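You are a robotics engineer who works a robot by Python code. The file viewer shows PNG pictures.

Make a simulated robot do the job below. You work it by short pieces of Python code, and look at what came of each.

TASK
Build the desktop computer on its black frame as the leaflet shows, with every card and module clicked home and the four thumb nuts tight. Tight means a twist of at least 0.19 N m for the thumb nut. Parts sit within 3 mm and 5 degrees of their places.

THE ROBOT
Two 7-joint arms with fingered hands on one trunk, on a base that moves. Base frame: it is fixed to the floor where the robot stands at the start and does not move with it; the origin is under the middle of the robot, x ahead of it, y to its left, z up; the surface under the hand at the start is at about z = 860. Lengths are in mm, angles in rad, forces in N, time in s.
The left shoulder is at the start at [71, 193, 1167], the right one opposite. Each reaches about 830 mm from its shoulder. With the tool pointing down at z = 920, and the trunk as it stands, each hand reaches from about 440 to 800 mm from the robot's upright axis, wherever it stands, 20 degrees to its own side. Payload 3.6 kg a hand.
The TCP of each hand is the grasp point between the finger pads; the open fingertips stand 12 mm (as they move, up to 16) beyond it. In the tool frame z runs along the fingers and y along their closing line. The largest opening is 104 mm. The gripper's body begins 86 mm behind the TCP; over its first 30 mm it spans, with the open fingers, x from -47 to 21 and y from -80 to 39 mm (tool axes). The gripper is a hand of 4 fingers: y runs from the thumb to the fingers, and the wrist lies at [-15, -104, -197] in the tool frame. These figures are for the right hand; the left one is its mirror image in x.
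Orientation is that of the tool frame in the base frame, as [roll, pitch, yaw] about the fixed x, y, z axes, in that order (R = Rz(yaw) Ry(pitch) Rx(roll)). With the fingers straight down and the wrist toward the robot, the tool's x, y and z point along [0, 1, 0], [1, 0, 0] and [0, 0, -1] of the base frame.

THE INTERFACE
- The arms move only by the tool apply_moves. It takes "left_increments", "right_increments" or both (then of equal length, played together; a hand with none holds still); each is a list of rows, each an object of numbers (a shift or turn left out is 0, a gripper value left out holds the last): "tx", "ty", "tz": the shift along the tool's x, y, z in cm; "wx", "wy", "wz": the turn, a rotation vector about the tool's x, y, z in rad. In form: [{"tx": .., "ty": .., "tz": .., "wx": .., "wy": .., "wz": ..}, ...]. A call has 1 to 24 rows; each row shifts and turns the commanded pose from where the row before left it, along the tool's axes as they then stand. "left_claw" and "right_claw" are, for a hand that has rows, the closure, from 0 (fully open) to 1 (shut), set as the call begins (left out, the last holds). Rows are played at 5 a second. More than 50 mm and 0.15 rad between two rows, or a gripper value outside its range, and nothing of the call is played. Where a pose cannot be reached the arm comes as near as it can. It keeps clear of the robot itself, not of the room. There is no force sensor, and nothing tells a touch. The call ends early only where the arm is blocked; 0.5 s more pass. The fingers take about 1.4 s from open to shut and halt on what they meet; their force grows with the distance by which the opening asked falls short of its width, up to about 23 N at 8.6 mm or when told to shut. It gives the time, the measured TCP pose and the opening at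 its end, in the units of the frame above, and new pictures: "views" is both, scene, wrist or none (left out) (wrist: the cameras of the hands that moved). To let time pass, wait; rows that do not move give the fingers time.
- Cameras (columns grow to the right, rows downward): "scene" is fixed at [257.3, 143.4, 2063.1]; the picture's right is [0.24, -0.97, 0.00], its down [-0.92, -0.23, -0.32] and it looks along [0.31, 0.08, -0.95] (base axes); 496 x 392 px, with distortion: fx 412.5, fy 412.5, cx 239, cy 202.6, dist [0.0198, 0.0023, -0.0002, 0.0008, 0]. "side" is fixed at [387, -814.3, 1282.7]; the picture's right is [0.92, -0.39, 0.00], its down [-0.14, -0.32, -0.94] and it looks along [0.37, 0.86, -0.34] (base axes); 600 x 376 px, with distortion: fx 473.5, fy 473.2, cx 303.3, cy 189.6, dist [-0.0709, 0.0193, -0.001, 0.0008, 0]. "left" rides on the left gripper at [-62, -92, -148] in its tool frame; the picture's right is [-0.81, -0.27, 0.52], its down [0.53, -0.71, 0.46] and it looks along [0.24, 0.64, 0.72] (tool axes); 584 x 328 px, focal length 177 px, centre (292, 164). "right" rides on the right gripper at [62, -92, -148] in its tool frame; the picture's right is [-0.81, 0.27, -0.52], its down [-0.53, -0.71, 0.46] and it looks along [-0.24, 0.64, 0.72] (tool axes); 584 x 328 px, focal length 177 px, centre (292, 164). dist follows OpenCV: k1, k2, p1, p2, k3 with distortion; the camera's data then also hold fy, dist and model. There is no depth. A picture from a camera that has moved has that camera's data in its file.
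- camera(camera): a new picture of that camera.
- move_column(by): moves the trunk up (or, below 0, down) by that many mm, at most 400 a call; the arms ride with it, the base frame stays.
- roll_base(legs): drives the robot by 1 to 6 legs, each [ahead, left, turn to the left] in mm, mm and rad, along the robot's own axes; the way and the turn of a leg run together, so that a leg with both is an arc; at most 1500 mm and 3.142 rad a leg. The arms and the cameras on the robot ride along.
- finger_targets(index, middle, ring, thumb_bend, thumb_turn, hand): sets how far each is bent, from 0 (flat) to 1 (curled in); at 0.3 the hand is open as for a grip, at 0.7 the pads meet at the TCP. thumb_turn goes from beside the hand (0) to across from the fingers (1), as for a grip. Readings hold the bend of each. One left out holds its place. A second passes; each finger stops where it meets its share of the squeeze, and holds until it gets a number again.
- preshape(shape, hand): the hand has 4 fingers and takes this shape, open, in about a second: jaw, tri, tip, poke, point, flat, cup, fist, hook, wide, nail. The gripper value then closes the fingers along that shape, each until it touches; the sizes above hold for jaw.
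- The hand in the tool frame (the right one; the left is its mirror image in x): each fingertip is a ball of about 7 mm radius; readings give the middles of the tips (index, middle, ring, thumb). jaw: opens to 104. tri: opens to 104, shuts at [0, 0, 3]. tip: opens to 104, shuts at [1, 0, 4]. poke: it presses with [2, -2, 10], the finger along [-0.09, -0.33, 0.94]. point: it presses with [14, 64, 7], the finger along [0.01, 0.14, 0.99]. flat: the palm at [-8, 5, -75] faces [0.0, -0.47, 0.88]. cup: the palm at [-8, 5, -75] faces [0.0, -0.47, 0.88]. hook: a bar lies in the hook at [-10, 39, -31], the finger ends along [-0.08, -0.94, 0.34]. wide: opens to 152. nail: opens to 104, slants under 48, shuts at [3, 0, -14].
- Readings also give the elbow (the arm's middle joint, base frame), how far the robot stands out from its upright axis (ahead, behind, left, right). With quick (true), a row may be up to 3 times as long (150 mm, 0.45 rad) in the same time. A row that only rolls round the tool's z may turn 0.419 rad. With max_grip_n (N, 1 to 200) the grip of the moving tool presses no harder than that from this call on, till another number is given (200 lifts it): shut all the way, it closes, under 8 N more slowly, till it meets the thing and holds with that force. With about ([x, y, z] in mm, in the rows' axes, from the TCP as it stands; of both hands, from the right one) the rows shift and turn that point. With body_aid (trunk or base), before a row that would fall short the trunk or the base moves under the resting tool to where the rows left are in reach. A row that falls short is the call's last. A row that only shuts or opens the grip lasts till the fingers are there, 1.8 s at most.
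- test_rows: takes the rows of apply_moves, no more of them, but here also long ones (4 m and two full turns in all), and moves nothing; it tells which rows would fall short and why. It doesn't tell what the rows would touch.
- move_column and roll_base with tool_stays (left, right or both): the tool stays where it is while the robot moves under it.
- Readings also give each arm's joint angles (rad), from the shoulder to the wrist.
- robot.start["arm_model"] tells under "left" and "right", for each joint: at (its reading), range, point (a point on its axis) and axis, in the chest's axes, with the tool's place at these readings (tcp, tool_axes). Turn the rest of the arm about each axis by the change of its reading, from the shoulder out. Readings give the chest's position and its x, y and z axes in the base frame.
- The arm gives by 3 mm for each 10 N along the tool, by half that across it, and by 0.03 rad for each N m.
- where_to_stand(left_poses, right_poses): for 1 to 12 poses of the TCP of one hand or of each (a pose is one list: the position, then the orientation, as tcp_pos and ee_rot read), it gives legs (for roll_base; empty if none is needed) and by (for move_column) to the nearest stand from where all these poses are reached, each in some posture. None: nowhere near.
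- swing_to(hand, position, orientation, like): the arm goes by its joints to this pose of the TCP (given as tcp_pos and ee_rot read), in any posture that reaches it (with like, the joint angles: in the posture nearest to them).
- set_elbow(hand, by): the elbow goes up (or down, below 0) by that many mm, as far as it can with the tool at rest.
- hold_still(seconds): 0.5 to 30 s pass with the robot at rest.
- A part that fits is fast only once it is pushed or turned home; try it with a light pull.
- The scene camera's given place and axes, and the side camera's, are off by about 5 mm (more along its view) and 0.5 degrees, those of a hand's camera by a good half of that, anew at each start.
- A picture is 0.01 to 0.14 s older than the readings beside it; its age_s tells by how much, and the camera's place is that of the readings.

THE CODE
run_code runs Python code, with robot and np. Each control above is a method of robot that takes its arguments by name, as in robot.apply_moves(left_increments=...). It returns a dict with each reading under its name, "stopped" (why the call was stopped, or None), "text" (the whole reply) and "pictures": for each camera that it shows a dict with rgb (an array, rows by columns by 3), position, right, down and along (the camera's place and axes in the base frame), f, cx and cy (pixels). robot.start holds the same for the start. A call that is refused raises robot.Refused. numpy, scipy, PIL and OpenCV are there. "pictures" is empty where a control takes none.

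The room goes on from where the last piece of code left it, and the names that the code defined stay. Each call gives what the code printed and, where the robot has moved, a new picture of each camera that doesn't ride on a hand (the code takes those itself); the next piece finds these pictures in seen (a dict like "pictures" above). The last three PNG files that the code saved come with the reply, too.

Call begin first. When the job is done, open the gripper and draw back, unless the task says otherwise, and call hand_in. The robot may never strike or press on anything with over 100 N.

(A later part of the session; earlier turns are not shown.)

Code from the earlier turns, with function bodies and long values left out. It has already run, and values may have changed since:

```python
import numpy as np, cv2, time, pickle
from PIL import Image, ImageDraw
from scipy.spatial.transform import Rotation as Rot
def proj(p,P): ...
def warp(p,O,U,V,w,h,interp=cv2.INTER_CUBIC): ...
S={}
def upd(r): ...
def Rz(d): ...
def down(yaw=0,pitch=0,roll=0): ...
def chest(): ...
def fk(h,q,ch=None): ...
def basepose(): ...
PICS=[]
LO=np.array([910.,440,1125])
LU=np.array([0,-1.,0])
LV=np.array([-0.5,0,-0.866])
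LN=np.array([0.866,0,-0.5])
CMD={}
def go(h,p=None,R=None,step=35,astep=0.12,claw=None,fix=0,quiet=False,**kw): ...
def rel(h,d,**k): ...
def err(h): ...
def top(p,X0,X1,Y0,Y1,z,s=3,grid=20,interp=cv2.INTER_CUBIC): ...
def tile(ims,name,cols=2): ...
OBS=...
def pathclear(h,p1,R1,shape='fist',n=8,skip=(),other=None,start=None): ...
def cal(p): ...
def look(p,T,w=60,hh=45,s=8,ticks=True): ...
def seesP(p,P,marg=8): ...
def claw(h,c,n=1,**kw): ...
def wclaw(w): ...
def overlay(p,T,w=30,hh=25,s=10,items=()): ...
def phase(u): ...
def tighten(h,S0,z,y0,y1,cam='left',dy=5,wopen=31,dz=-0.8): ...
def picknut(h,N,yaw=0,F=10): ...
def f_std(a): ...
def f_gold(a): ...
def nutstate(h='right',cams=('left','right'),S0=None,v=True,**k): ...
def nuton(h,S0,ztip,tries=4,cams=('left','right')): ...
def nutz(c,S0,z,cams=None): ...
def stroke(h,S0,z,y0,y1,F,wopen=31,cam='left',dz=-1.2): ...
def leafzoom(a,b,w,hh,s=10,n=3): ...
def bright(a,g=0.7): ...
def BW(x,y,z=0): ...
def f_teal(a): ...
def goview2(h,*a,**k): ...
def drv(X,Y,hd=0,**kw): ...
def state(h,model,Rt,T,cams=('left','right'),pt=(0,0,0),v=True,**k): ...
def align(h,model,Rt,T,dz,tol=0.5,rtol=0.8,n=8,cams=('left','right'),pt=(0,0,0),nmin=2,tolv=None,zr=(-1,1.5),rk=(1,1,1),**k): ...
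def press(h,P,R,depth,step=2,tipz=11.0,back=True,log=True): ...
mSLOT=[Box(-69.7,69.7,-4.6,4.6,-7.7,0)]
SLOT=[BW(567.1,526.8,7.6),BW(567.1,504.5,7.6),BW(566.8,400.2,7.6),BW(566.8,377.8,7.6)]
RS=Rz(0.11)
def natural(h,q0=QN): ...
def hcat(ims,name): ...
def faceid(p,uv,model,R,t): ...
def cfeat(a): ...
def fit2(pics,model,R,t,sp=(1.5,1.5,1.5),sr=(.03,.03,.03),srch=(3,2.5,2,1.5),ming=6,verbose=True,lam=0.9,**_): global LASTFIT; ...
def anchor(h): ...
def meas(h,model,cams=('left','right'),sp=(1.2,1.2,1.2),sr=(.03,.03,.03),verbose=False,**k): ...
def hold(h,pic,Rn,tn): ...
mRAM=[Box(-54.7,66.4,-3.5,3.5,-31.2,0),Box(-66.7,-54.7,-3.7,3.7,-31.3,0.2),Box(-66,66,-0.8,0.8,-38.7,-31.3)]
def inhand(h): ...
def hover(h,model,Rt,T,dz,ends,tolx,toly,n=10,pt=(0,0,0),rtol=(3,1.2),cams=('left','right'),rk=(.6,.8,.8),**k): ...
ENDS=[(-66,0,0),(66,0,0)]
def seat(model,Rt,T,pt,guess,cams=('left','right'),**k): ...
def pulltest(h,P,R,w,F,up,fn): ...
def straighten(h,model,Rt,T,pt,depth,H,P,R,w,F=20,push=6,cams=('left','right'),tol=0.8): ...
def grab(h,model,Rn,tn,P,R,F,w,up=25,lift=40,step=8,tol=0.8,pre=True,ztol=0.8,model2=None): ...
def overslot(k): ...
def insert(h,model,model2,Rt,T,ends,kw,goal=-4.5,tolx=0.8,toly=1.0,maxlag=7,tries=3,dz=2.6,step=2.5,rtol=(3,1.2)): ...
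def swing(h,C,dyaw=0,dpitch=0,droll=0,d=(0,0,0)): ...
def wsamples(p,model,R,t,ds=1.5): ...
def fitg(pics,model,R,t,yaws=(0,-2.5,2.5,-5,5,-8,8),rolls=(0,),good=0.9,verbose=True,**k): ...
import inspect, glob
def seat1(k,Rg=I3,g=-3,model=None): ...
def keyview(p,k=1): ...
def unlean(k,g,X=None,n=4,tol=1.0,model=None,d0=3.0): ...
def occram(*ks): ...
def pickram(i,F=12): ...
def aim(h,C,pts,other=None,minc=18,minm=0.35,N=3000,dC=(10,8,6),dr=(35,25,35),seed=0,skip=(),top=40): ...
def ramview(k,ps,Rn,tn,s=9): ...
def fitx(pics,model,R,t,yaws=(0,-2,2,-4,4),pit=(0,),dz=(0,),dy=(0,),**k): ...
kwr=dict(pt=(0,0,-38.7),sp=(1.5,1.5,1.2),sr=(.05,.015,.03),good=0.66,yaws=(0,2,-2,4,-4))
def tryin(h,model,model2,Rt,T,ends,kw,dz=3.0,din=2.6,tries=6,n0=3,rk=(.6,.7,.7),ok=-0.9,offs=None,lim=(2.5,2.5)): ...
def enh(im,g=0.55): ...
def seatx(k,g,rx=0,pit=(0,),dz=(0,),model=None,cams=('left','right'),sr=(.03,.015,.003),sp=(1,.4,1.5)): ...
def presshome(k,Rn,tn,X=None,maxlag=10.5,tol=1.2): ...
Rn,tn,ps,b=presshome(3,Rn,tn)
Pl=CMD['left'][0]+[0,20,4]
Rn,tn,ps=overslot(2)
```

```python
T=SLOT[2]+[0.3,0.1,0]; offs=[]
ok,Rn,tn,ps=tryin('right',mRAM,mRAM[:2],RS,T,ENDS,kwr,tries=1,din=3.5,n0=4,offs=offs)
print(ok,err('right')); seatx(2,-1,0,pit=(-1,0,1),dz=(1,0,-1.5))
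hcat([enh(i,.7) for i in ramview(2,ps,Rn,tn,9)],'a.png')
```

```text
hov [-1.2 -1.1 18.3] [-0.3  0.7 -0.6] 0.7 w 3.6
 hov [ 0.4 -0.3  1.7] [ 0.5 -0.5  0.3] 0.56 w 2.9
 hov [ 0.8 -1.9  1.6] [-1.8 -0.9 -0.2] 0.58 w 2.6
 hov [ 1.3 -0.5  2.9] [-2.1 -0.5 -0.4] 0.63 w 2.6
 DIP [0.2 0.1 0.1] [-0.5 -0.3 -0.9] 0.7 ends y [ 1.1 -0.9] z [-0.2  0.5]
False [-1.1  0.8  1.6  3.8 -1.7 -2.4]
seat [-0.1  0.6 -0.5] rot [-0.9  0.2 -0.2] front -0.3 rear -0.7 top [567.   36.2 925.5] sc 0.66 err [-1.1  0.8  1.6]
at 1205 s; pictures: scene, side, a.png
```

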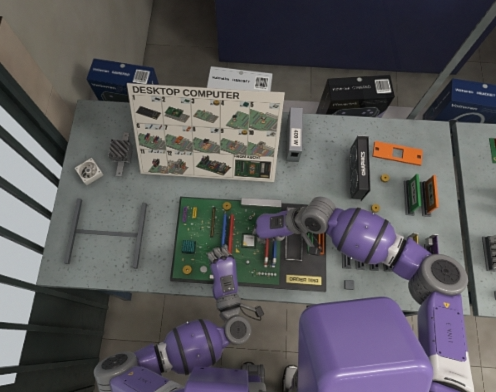

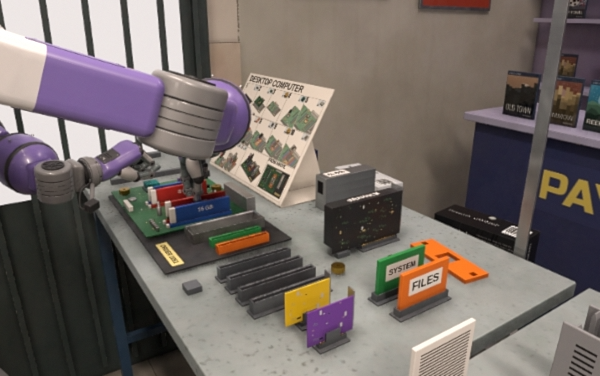

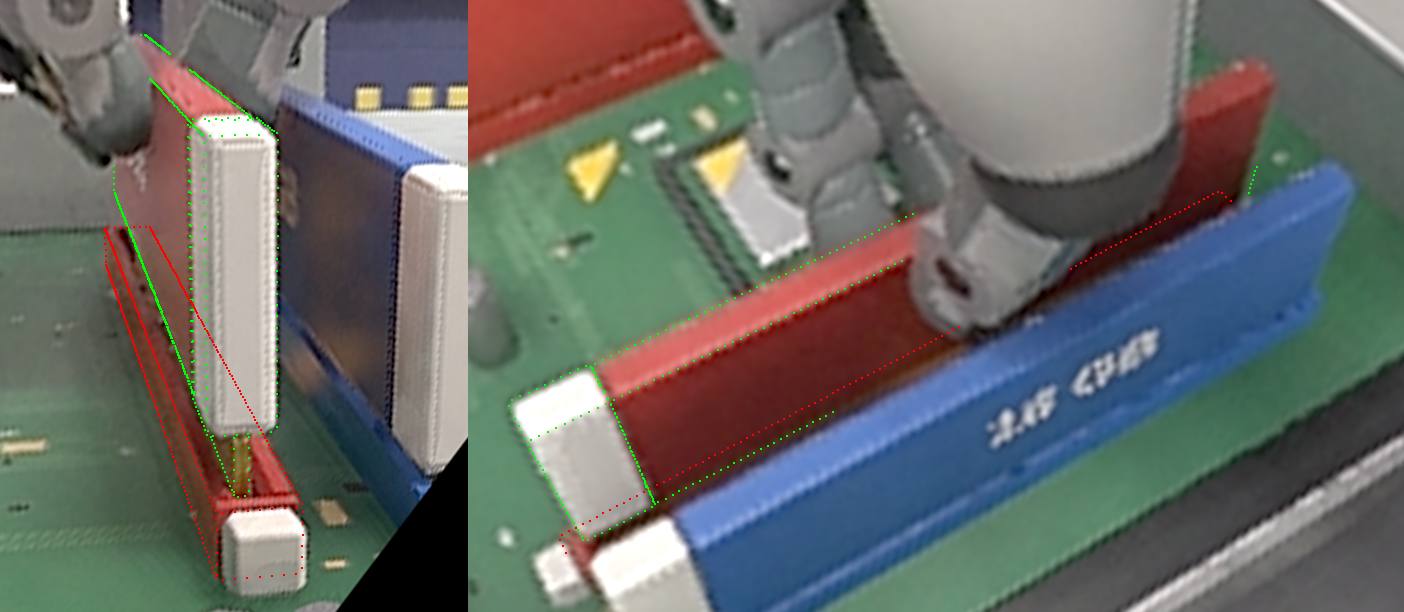

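```python
ims=[]
for i in range(2):
    rel('right',[0,-0.7,-2.2],step=3,quiet=True,max_grip_n=14,claw=1)
    Rn,tn,ps,b=seatx(2,-1.5,0,pit=(-1,0,1),dz=(1,0,-1.5)); ims+=[enh(i,.7) for i in ramview(2,ps,Rn,tn,7)]
tile(ims,'a.png')
```

```text
seat [ 0.2  0.3 -0.5] rot [ 0.2 -0.3 -0.1] front -0.9 rear -0.1 top [567.   35.1 925.5] sc 0.68 err [-0.6  1.1  2.8]
seat [-0.1  0.1 -0.8] rot [ 0.9 -0.3 -0.1] front -1.1 rear -0.5 top [566.7  34.5 925.2] sc 0.68 err [-1.2  0.9  4.1]
at 1206 s; pictures: scene, side, a.png
```

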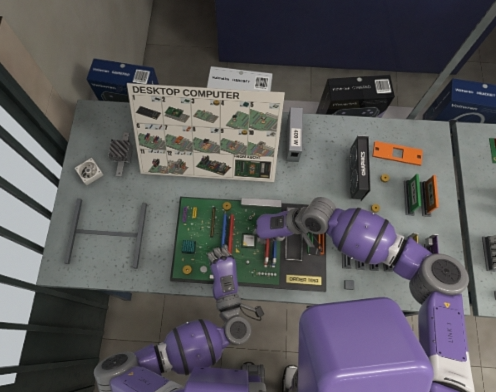

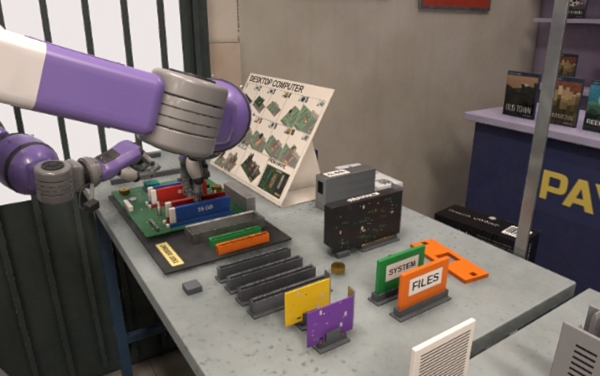

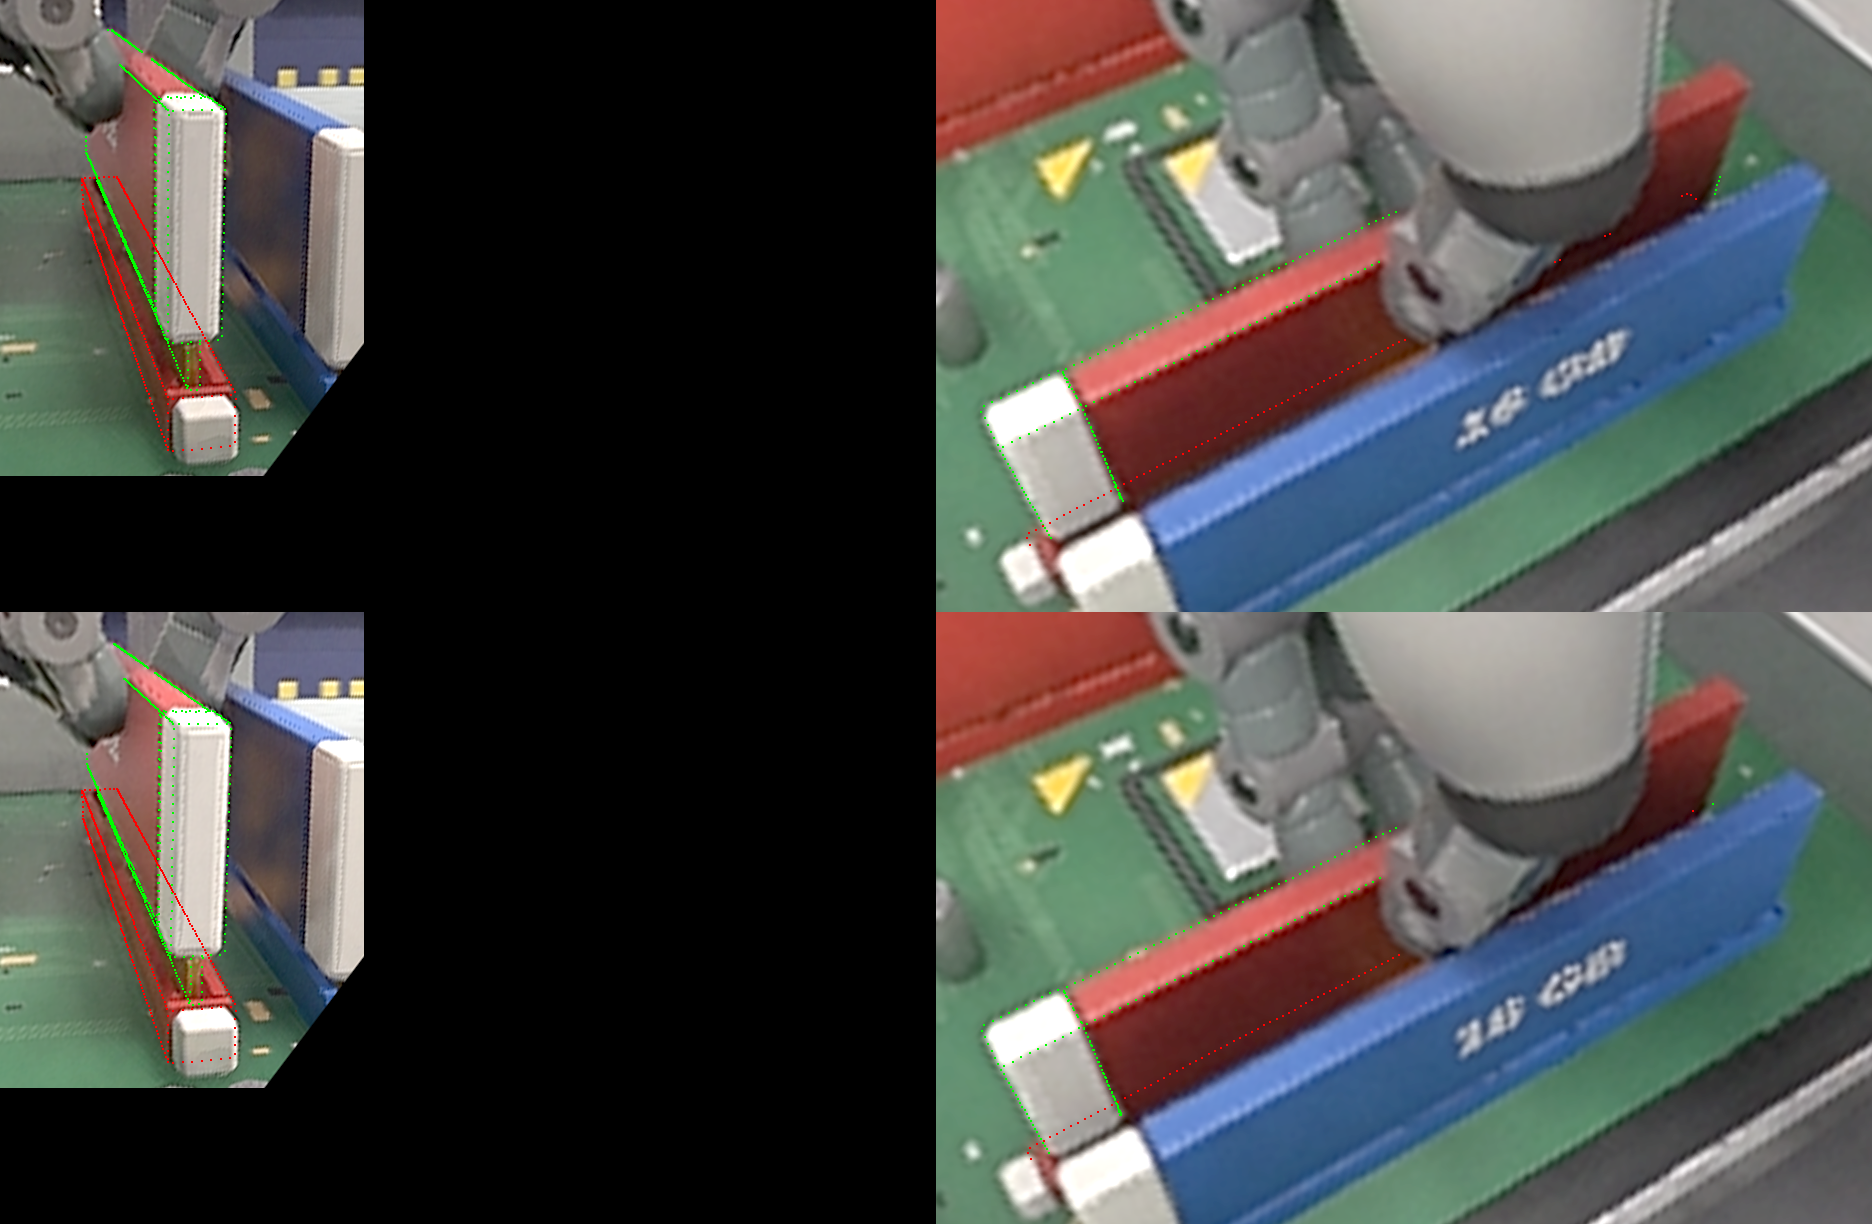

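```python
p=ps['left']; print(p['position'],S['right_fingertips'])
A=enh(look(p,SLOT[2]+[-30,0,4],14,22,22)); B=enh(overlay(p,SLOT[2]+[-30,0,4],14,22,22,[(mRAM,RS,T+[0,0,37.9]),(mSLOT,RS,SLOT[2])]))
hcat([A,B],'a.png')
p=ps['right']
tile([enh(top(p,490,645,22,48,925.2,9,10).rotate(-90,expand=True)),enh(top(p,490,645,0,26,920,9,10).rotate(-90,expand=True))],'b.png',1)
```

```text
[375.40785196  59.12080332 944.33301764] [[9.2, 6.6, 3.8], [-8.8, 6.2, 4.1], [-24.8, -5.4, -65.1], [0.5, -11.6, 2.9]]
at 1206 s; pictures: a.png, b.png
```

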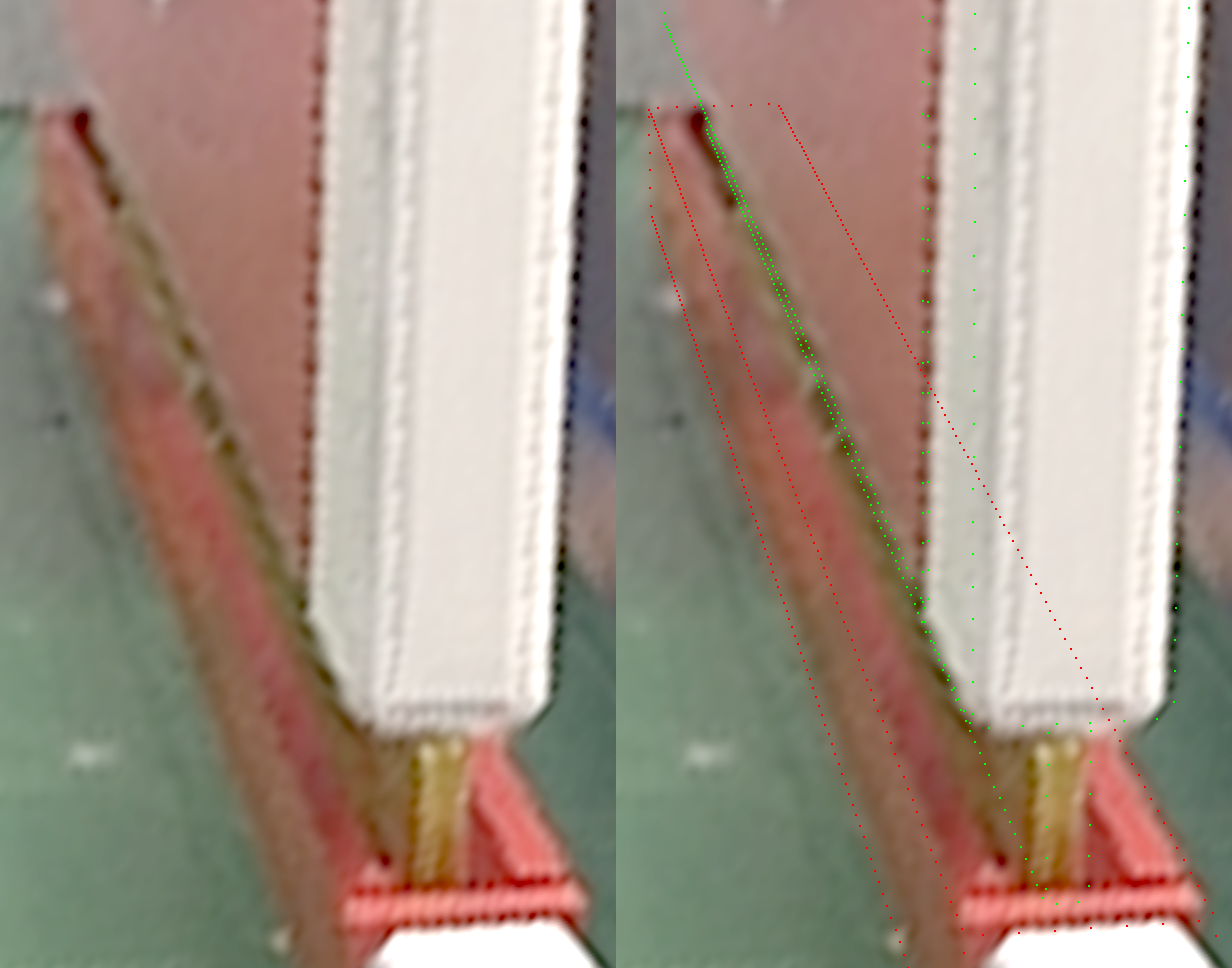

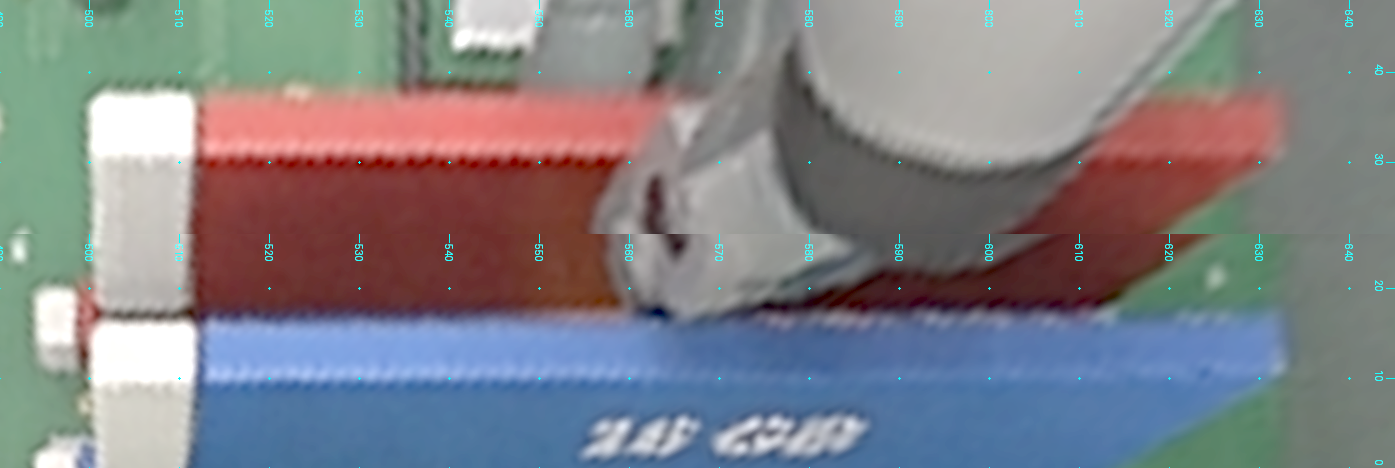

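```python
ims=[]
Pc,Rc=CMD['right']; go('right',Pc+[0.3,0.3,-1.5],Rz(1.2)@Rc,step=3,quiet=True,max_grip_n=16,claw=1)
Rn,tn,ps,b=seatx(2,-1.5,0,pit=(-1,0,1),dz=(1,0,-1.5)); ims+=[enh(i,.7) for i in ramview(2,ps,Rn,tn,7)]
rel('right',[0,0,-2],step=3,quiet=True)
Rn,tn,ps,b=seatx(2,-2,0,pit=(-1,0,1),dz=(1,0,-1.5)); ims+=[enh(i,.7) for i in ramview(2,ps,Rn,tn,7)]
tile(ims,'a.png')
```

```text
seat [ 0.3  0.1 -1.8] rot [ 1.4 -0.7 -0.1] front -2.6 rear -0.9 top [566.8  34.1 924.2] sc 0.7 err [-2.3  0.1  5.4]
seat [-0.1  0.2 -2.9] rot [ 0.7 -0.4 -0. ] front -3.4 rear -2.5 top [566.7  34.6 923.1] sc 0.68 err [-2.   2.7  6.5]
at 1207 s; pictures: scene, side, a.png
```

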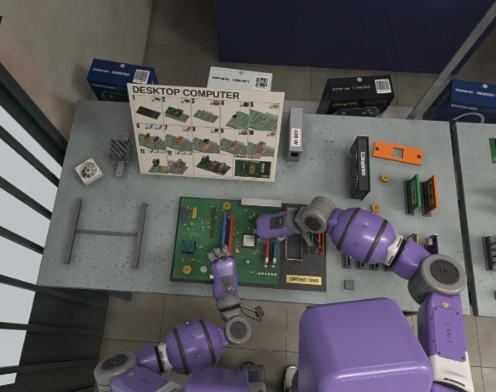

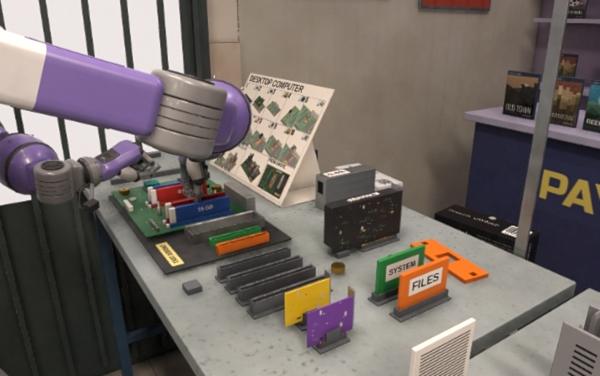

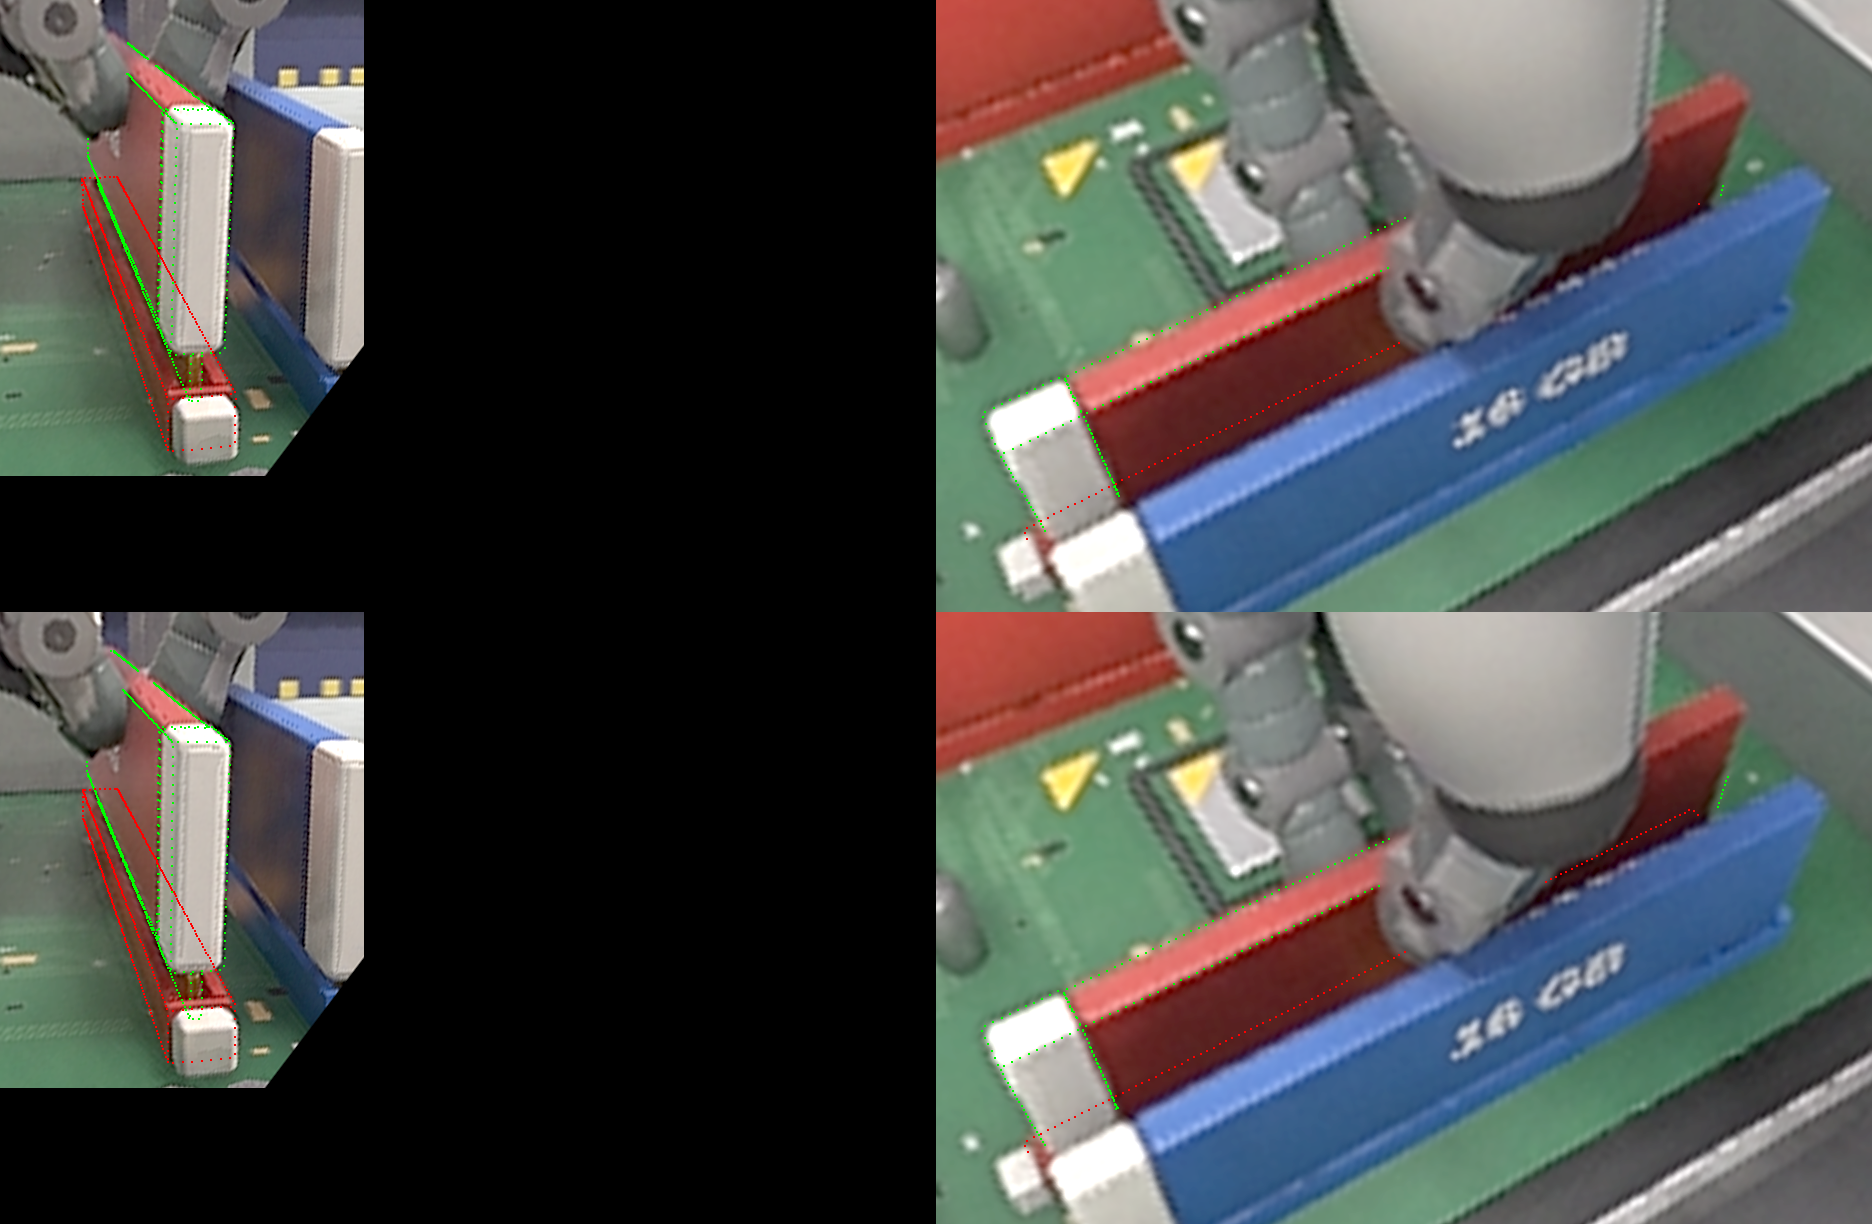

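```python
rel('right',[-1,1.5,5.5],quiet=True); print(S['right_bend'])
upd(robot.finger_targets(index=0.62,middle=0.62,hand='right')); rel('right',[0,0.5,5],step=2.5,quiet=True); rel('right',[0,0,22],step=8,quiet=True)
Rn,tn,ps,b=seatx(2,-2.9,0,dz=(0,1))
claw('right',wclaw(20)); claw('right',1,max_grip_n=8); print(S['right_fingertips'])
Rn,tn,ps,b=presshome(2,Rn,tn)
occram(0,1,2); seatx(3,-6,0); occram(0,1,2,3)
hcat([enh(i,.7) for i in ramview(2,ps,Rn,tn,9)],'a.png')
```

```text
[0.7, 0.7, 1.0, 0.68, 1.0]
seat [-0.1  0.2 -2.8] rot [-2.7 -0.6 -0.1] front -3.5 rear -2.1 top [566.5  37.  923.2] sc 0.68 err [-1.5 -0.8 -1.8]
[[8.6, 3.6, 3.6], [-8.5, 4.0, 4.2], [-25.3, -7.4, -54.5], [0.4, -7.5, 2.7]]
seat [-0.1  0.2 -3. ] rot [-3.7 -0.5 -0.1] front -3.6 rear -2.4 top [566.6  37.6 922.9] sc 0.69 err [-1.3 -0.5  3.4]
seat [ 0.1  0.1 -2.9] rot [-2.7 -0.7 -0.1] front -3.7 rear -2.0 top [566.6  36.9 923.1] sc 0.77 err [0.1 0.  2.9]
seat [ 0.1  0.1 -3.4] rot [-0.  -0.8 -0.1] front -4.3 rear -2.5 top [566.6  35.  922.6] sc 0.76 err [0.4 1.9 6.1]
seat [-0.   0.2 -6.1] rot [ 0.6 -0.2 -0.1] front -6.3 rear -5.9 top [566.8  34.7 919.9] sc 0.75 err [-0.3  1.   6.2]
seat [-0.1  0.2 -6.1] rot [ 0.8 -0.1 -0.1] front -6.2 rear -6.1 top [566.9  34.6 919.9] sc 0.74 err [-0.3  1.1  8.7]
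seat [ 0.   0.2 -6. ] rot [-0.1 -0.2 -0.1] front -6.3 rear -5.7 top [566.9  35.2 920. ] sc 0.76 err [ 0.2  2.6 10.2]
seat [ 0.2  0.2 -6. ] rot [-1.  -0.3 -0.1] front -6.3 rear -5.7 top [567.1  35.7 920. ] sc 0.76 err [-0.4  2.3 11.9]
seat [ 0.1  0.2 -6.2] rot [ 1.3 -0.1 -0.1] front -6.4 rear -6.1 top [567.   34.2 919.8] sc 0.66 err [ 0.3  0.1 -1.3]
seat [ 0.   0.1 -5.9] rot [-0.  -0.3  0.1] front -6.3 rear -5.6 top [567.   12.7 920.1] sc 0.58 err [ 0.3  0.1 -1.3]
at 1223 s; pictures: scene, side, a.png
```

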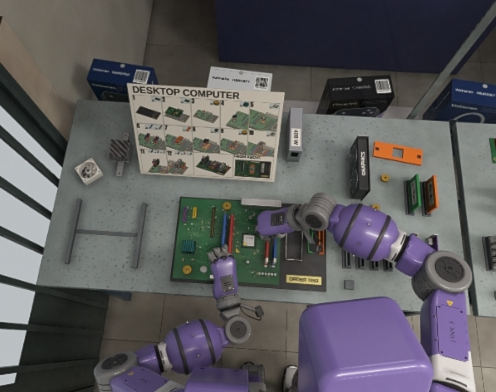

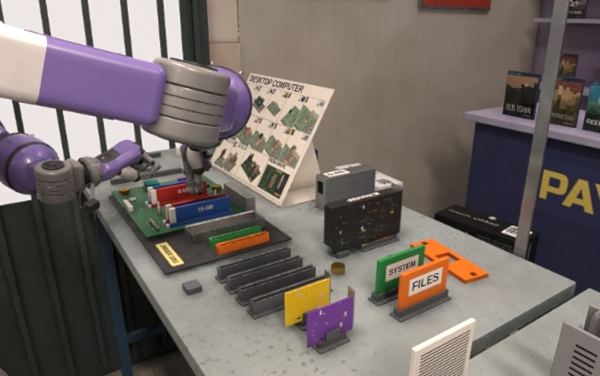

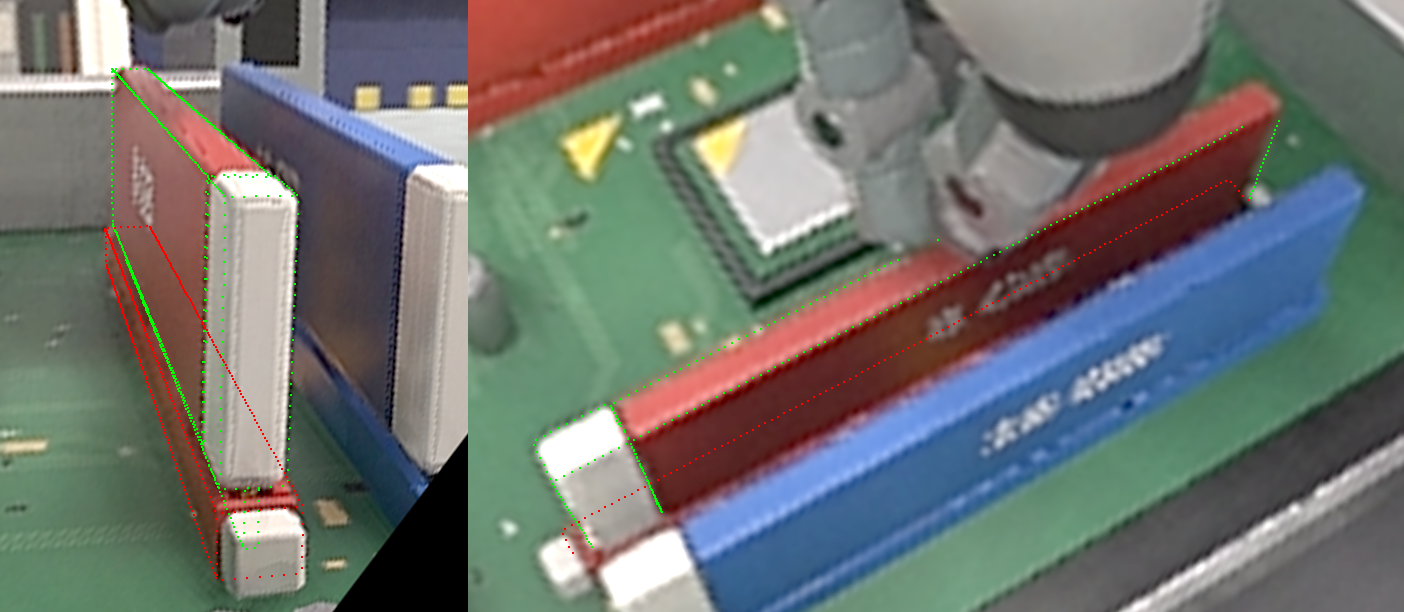

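```python
go('right',np.r_[CMD['right'][0][:2],1000],quiet=True)
print(LO,LU,LV,LN,len(PICS))
def leaf(u0,u1,v0,v1,s=6,n=1,pics=None):
    C=LO+LU*(u0+u1)/2+LV*(v0+v1)/2; cs=np.array([LO+LU*u+LV*v for u in(u0,u1) for v in(v0,v1)]); L=[]
    for p in (pics or PICS):
        if p['h'] not in('left','right') or not all(seesP(p,c,3) for c in cs): continue
        q=proj(cal(p),np.array([C,C+LU,C+LV])); L.append((np.linalg.svd(q[1:]-q[0])[1][1],p))
    L.sort(key=lambda a:-a[0]); print([(round(a,2),p['id']) for a,p in L[:6]])
    sg=1 if LV[2]<0 else -1
    return [Image.fromarray(warp(cal(p),LO+LU*u0+LV*(v0 if sg>0 else v1),LU/s,sg*LV/s,int((u1-u0)*s),int((v1-v0)*s))) for a,p in L[:n]]
ims=leaf(0,420,0,300,4,pics=PICS[:300])
if ims: ims[0].save('a.png')
print(sorted(glob.glob('*.png')))
```

```text
[ 910.  440. 1125.] [ 0. -1.  0.] [-0.5    0.    -0.866] [ 0.866  0.    -0.5  ] 903
[]
['a.png', 'b.png', 'c.png', 'l.png', 'leaf.png', 'r.png', 's.png', 'sd.png', 'top.png']
at 1224 s; pictures: scene, side
```

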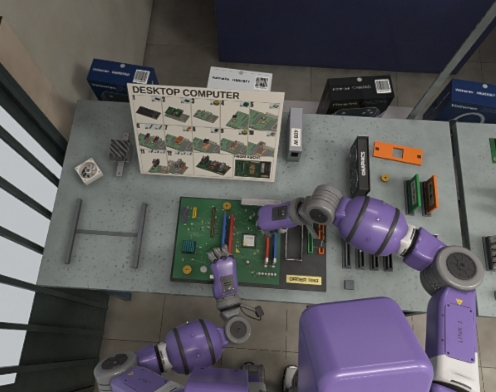

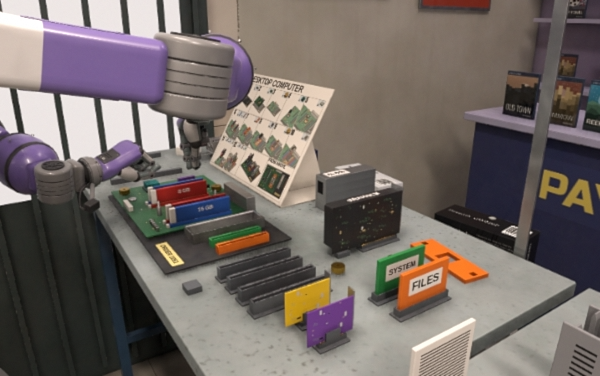

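```python
P0=[p for p in PICS[:250] if p['h'] in('left','right')]
ims=[]
for u in (5,87,169,251,333):
    ims+=leaf(u,u+82,125,212,6,pics=P0)
tile(ims,'a.png',3)
ims=[]
for u,w in ((5,82),(87,82),(169,125),(290,128)):
    ims+=leaf(u,u+w,208,298,6,pics=P0)
tile(ims,'b.png',2)
```

```text
[(np.float64(1.03), 14), (np.float64(0.81), 13), (np.float64(0.75), 17), (np.float64(0.58), 49), (np.float64(0.58), 50), (np.float64(0.58), 51)]
[(np.float64(1.23), 7), (np.float64(1.05), 13), (np.float64(0.63), 20), (np.float64(0.57), 49), (np.float64(0.57), 50), (np.float64(0.57), 51)]
[(np.float64(1.0), 12), (np.float64(0.9), 9), (np.float64(0.67), 20), (np.float64(0.63), 92), (np.float64(0.62), 93), (np.float64(0.62), 90)]
[(np.float64(0.91), 10), (np.float64(0.88), 11), (np.float64(0.75), 173), (np.float64(0.58), 175), (np.float64(0.57), 21), (np.float64(0.57), 41)]
[(np.float64(1.13), 11), (np.float64(0.68), 24), (np.float64(0.64), 40), (np.float64(0.55), 21), (np.float64(0.54), 175), (np.float64(0.49), 23)]
[(np.float64(0.62), 17), (np.float64(0.55), 38), (np.float64(0.54), 18), (np.float64(0.51), 34), (np.float64(0.45), 156), (np.float64(0.41), 242)]
[(np.float64(0.69), 17), (np.float64(0.55), 20), (np.float64(0.53), 41), (np.float64(0.51), 34), (np.float64(0.47), 19), (np.float64(0.41), 0)]
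[(np.float64(0.96), 246), (np.float64(0.84), 40), (np.float64(0.8), 41), (np.float64(0.78), 167), (np.float64(0.77), 163), (np.float64(0.77), 165)]
[(np.float64(0.98), 176), (np.float64(0.98), 177), (np.float64(0.98), 178), (np.float64(0.98), 179), (np.float64(0.93), 185), (np.float64(0.77), 40)]
at 1224 s; pictures: a.png, b.png
```

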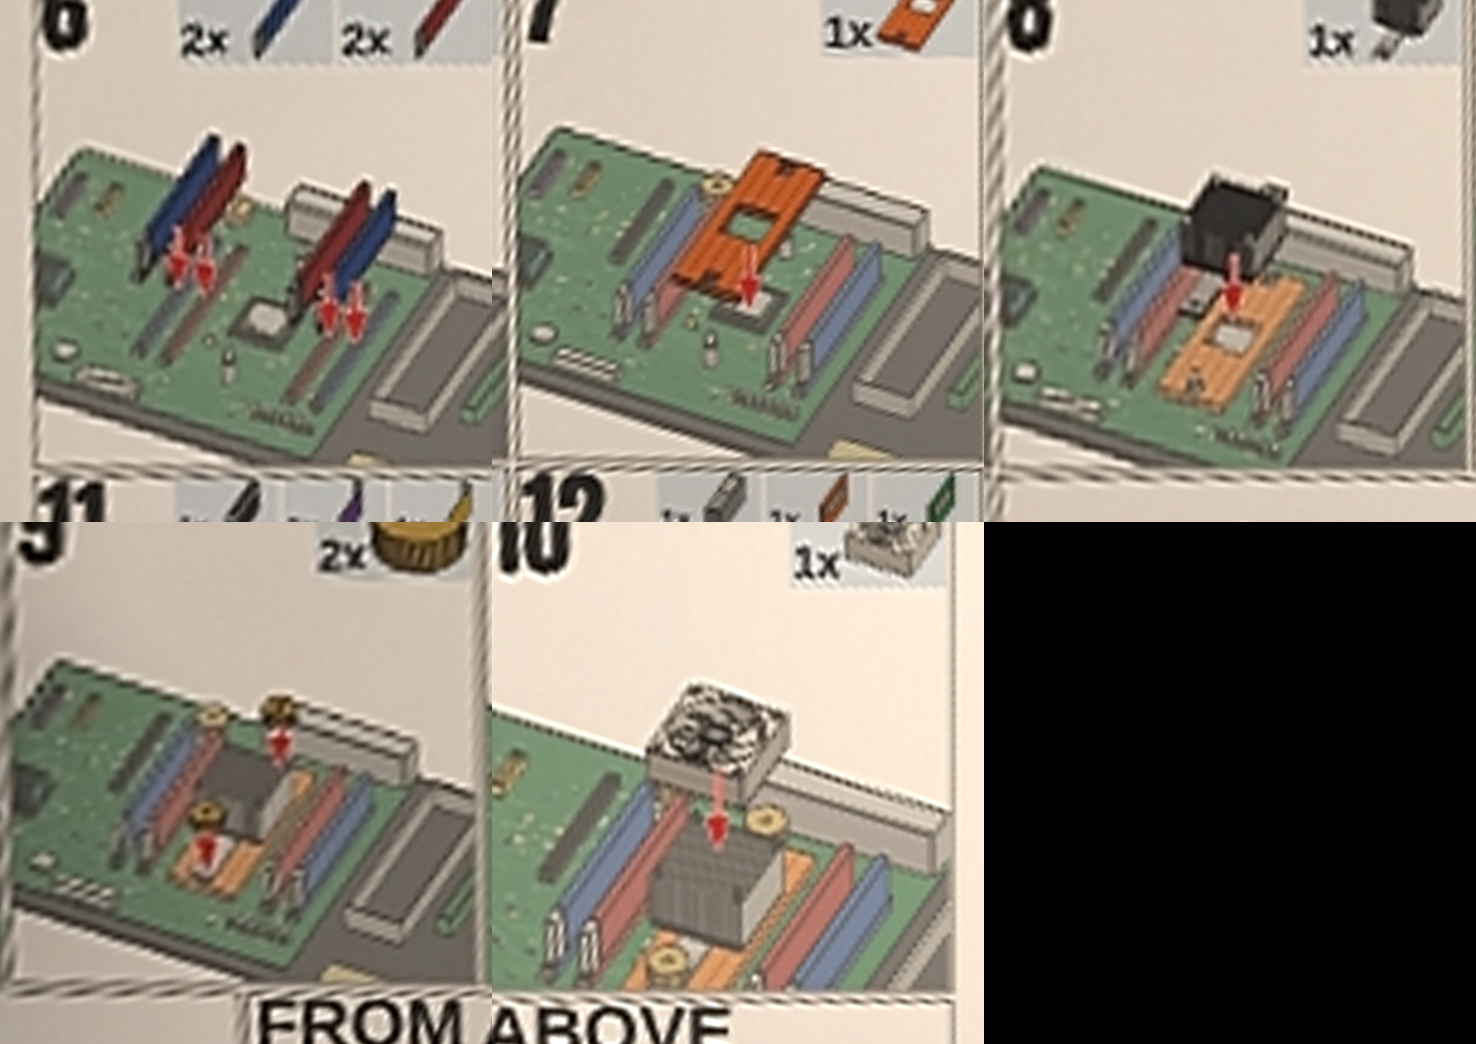

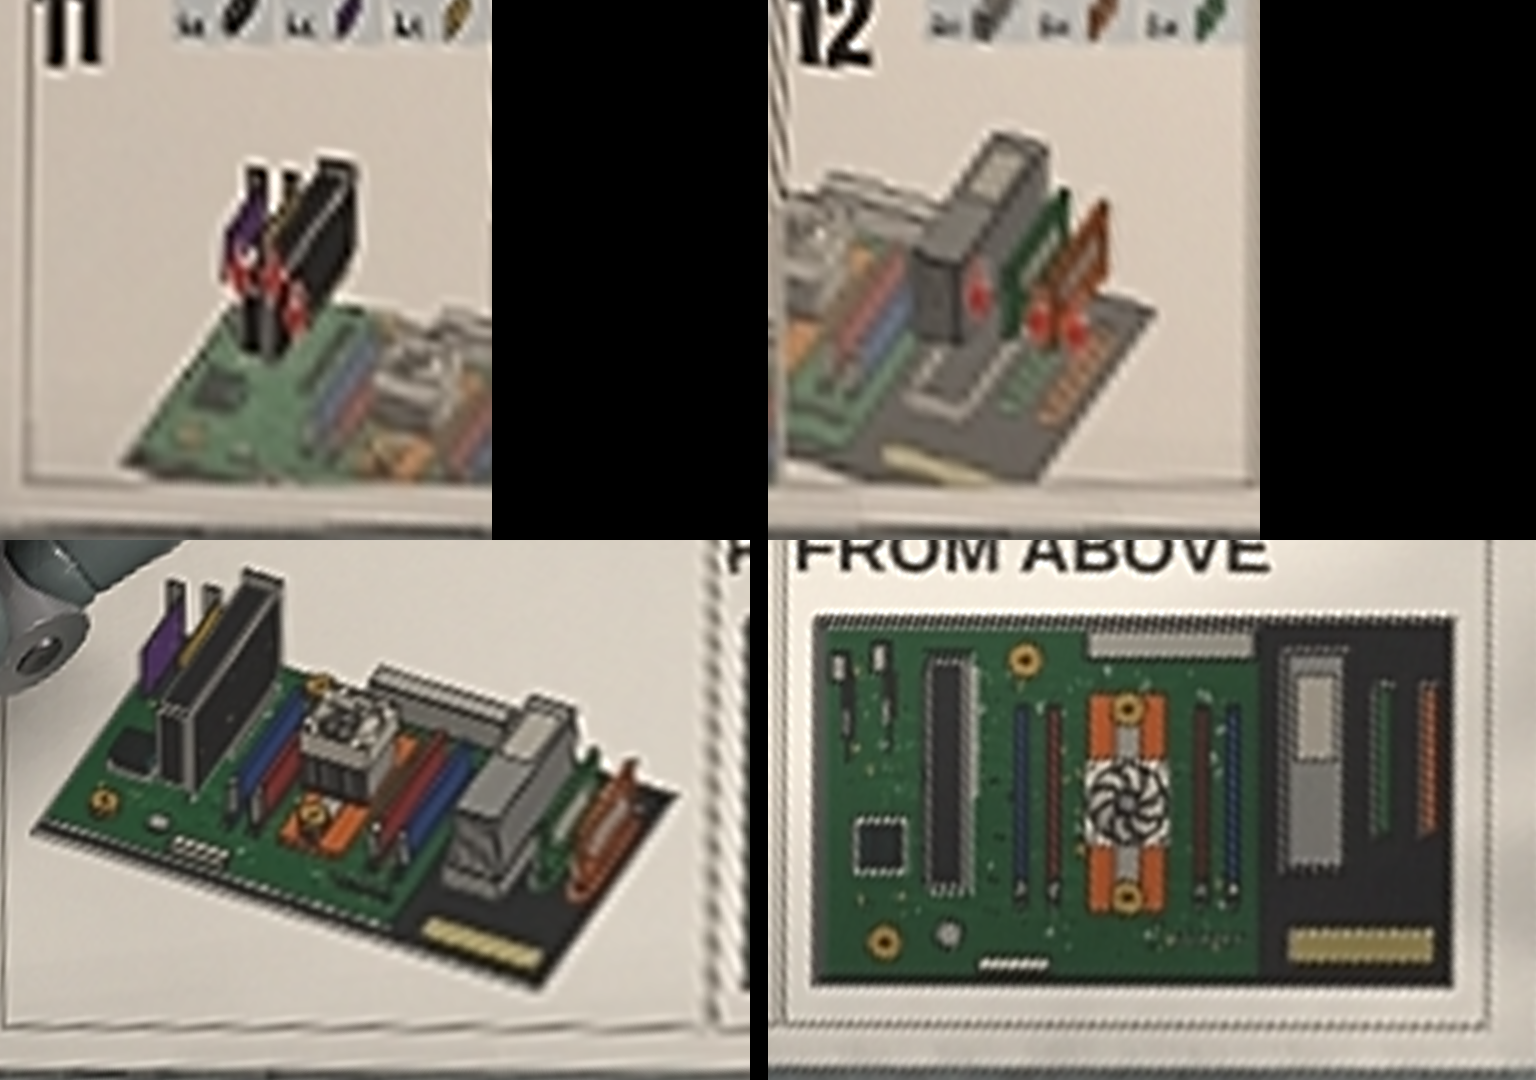

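```python
C=np.array([889,-370,864.])
L=[p for p in PICS if p['h'] in('left','right') and seesP(p,C) and seesP(p,C+[0,70,0]) and seesP(p,C-[0,70,0])]
L.sort(key=lambda p:(C-p['position'])@p['along']); print([(p['id'],p['position'].round(0)) for p in L[:8]])
tile([top(cal(p),835,945,-465,-275,864,4,10) for p in L[:6]],'a.png',2)
print(S['chest position'],chest()[0], fk('right',S['right_joint angles'])[2][1], basepose())
```

```text
[(47, array([ 643., -392., 1027.])), (28, array([ 599., -391., 1181.])), (27, array([ 689., -325., 1169.])), (43, array([611., -67., 949.])), (29, array([ 510., -279., 1150.])), (469, array([475., 223., 966.])), (467, array([475., 223., 966.])), (473, array([475., 223., 966.]))]
[132.6, -33.4, 1282.1] [ 124.58970729  -56.35356987 1282.1       ] [ 143.9639591  -248.94185498 1276.824     ] (np.float64(110.69279483640682), np.float64(-52.83706247801013), np.float64(-0.11594280569751182))
at 1224 s; pictures: a.png
```

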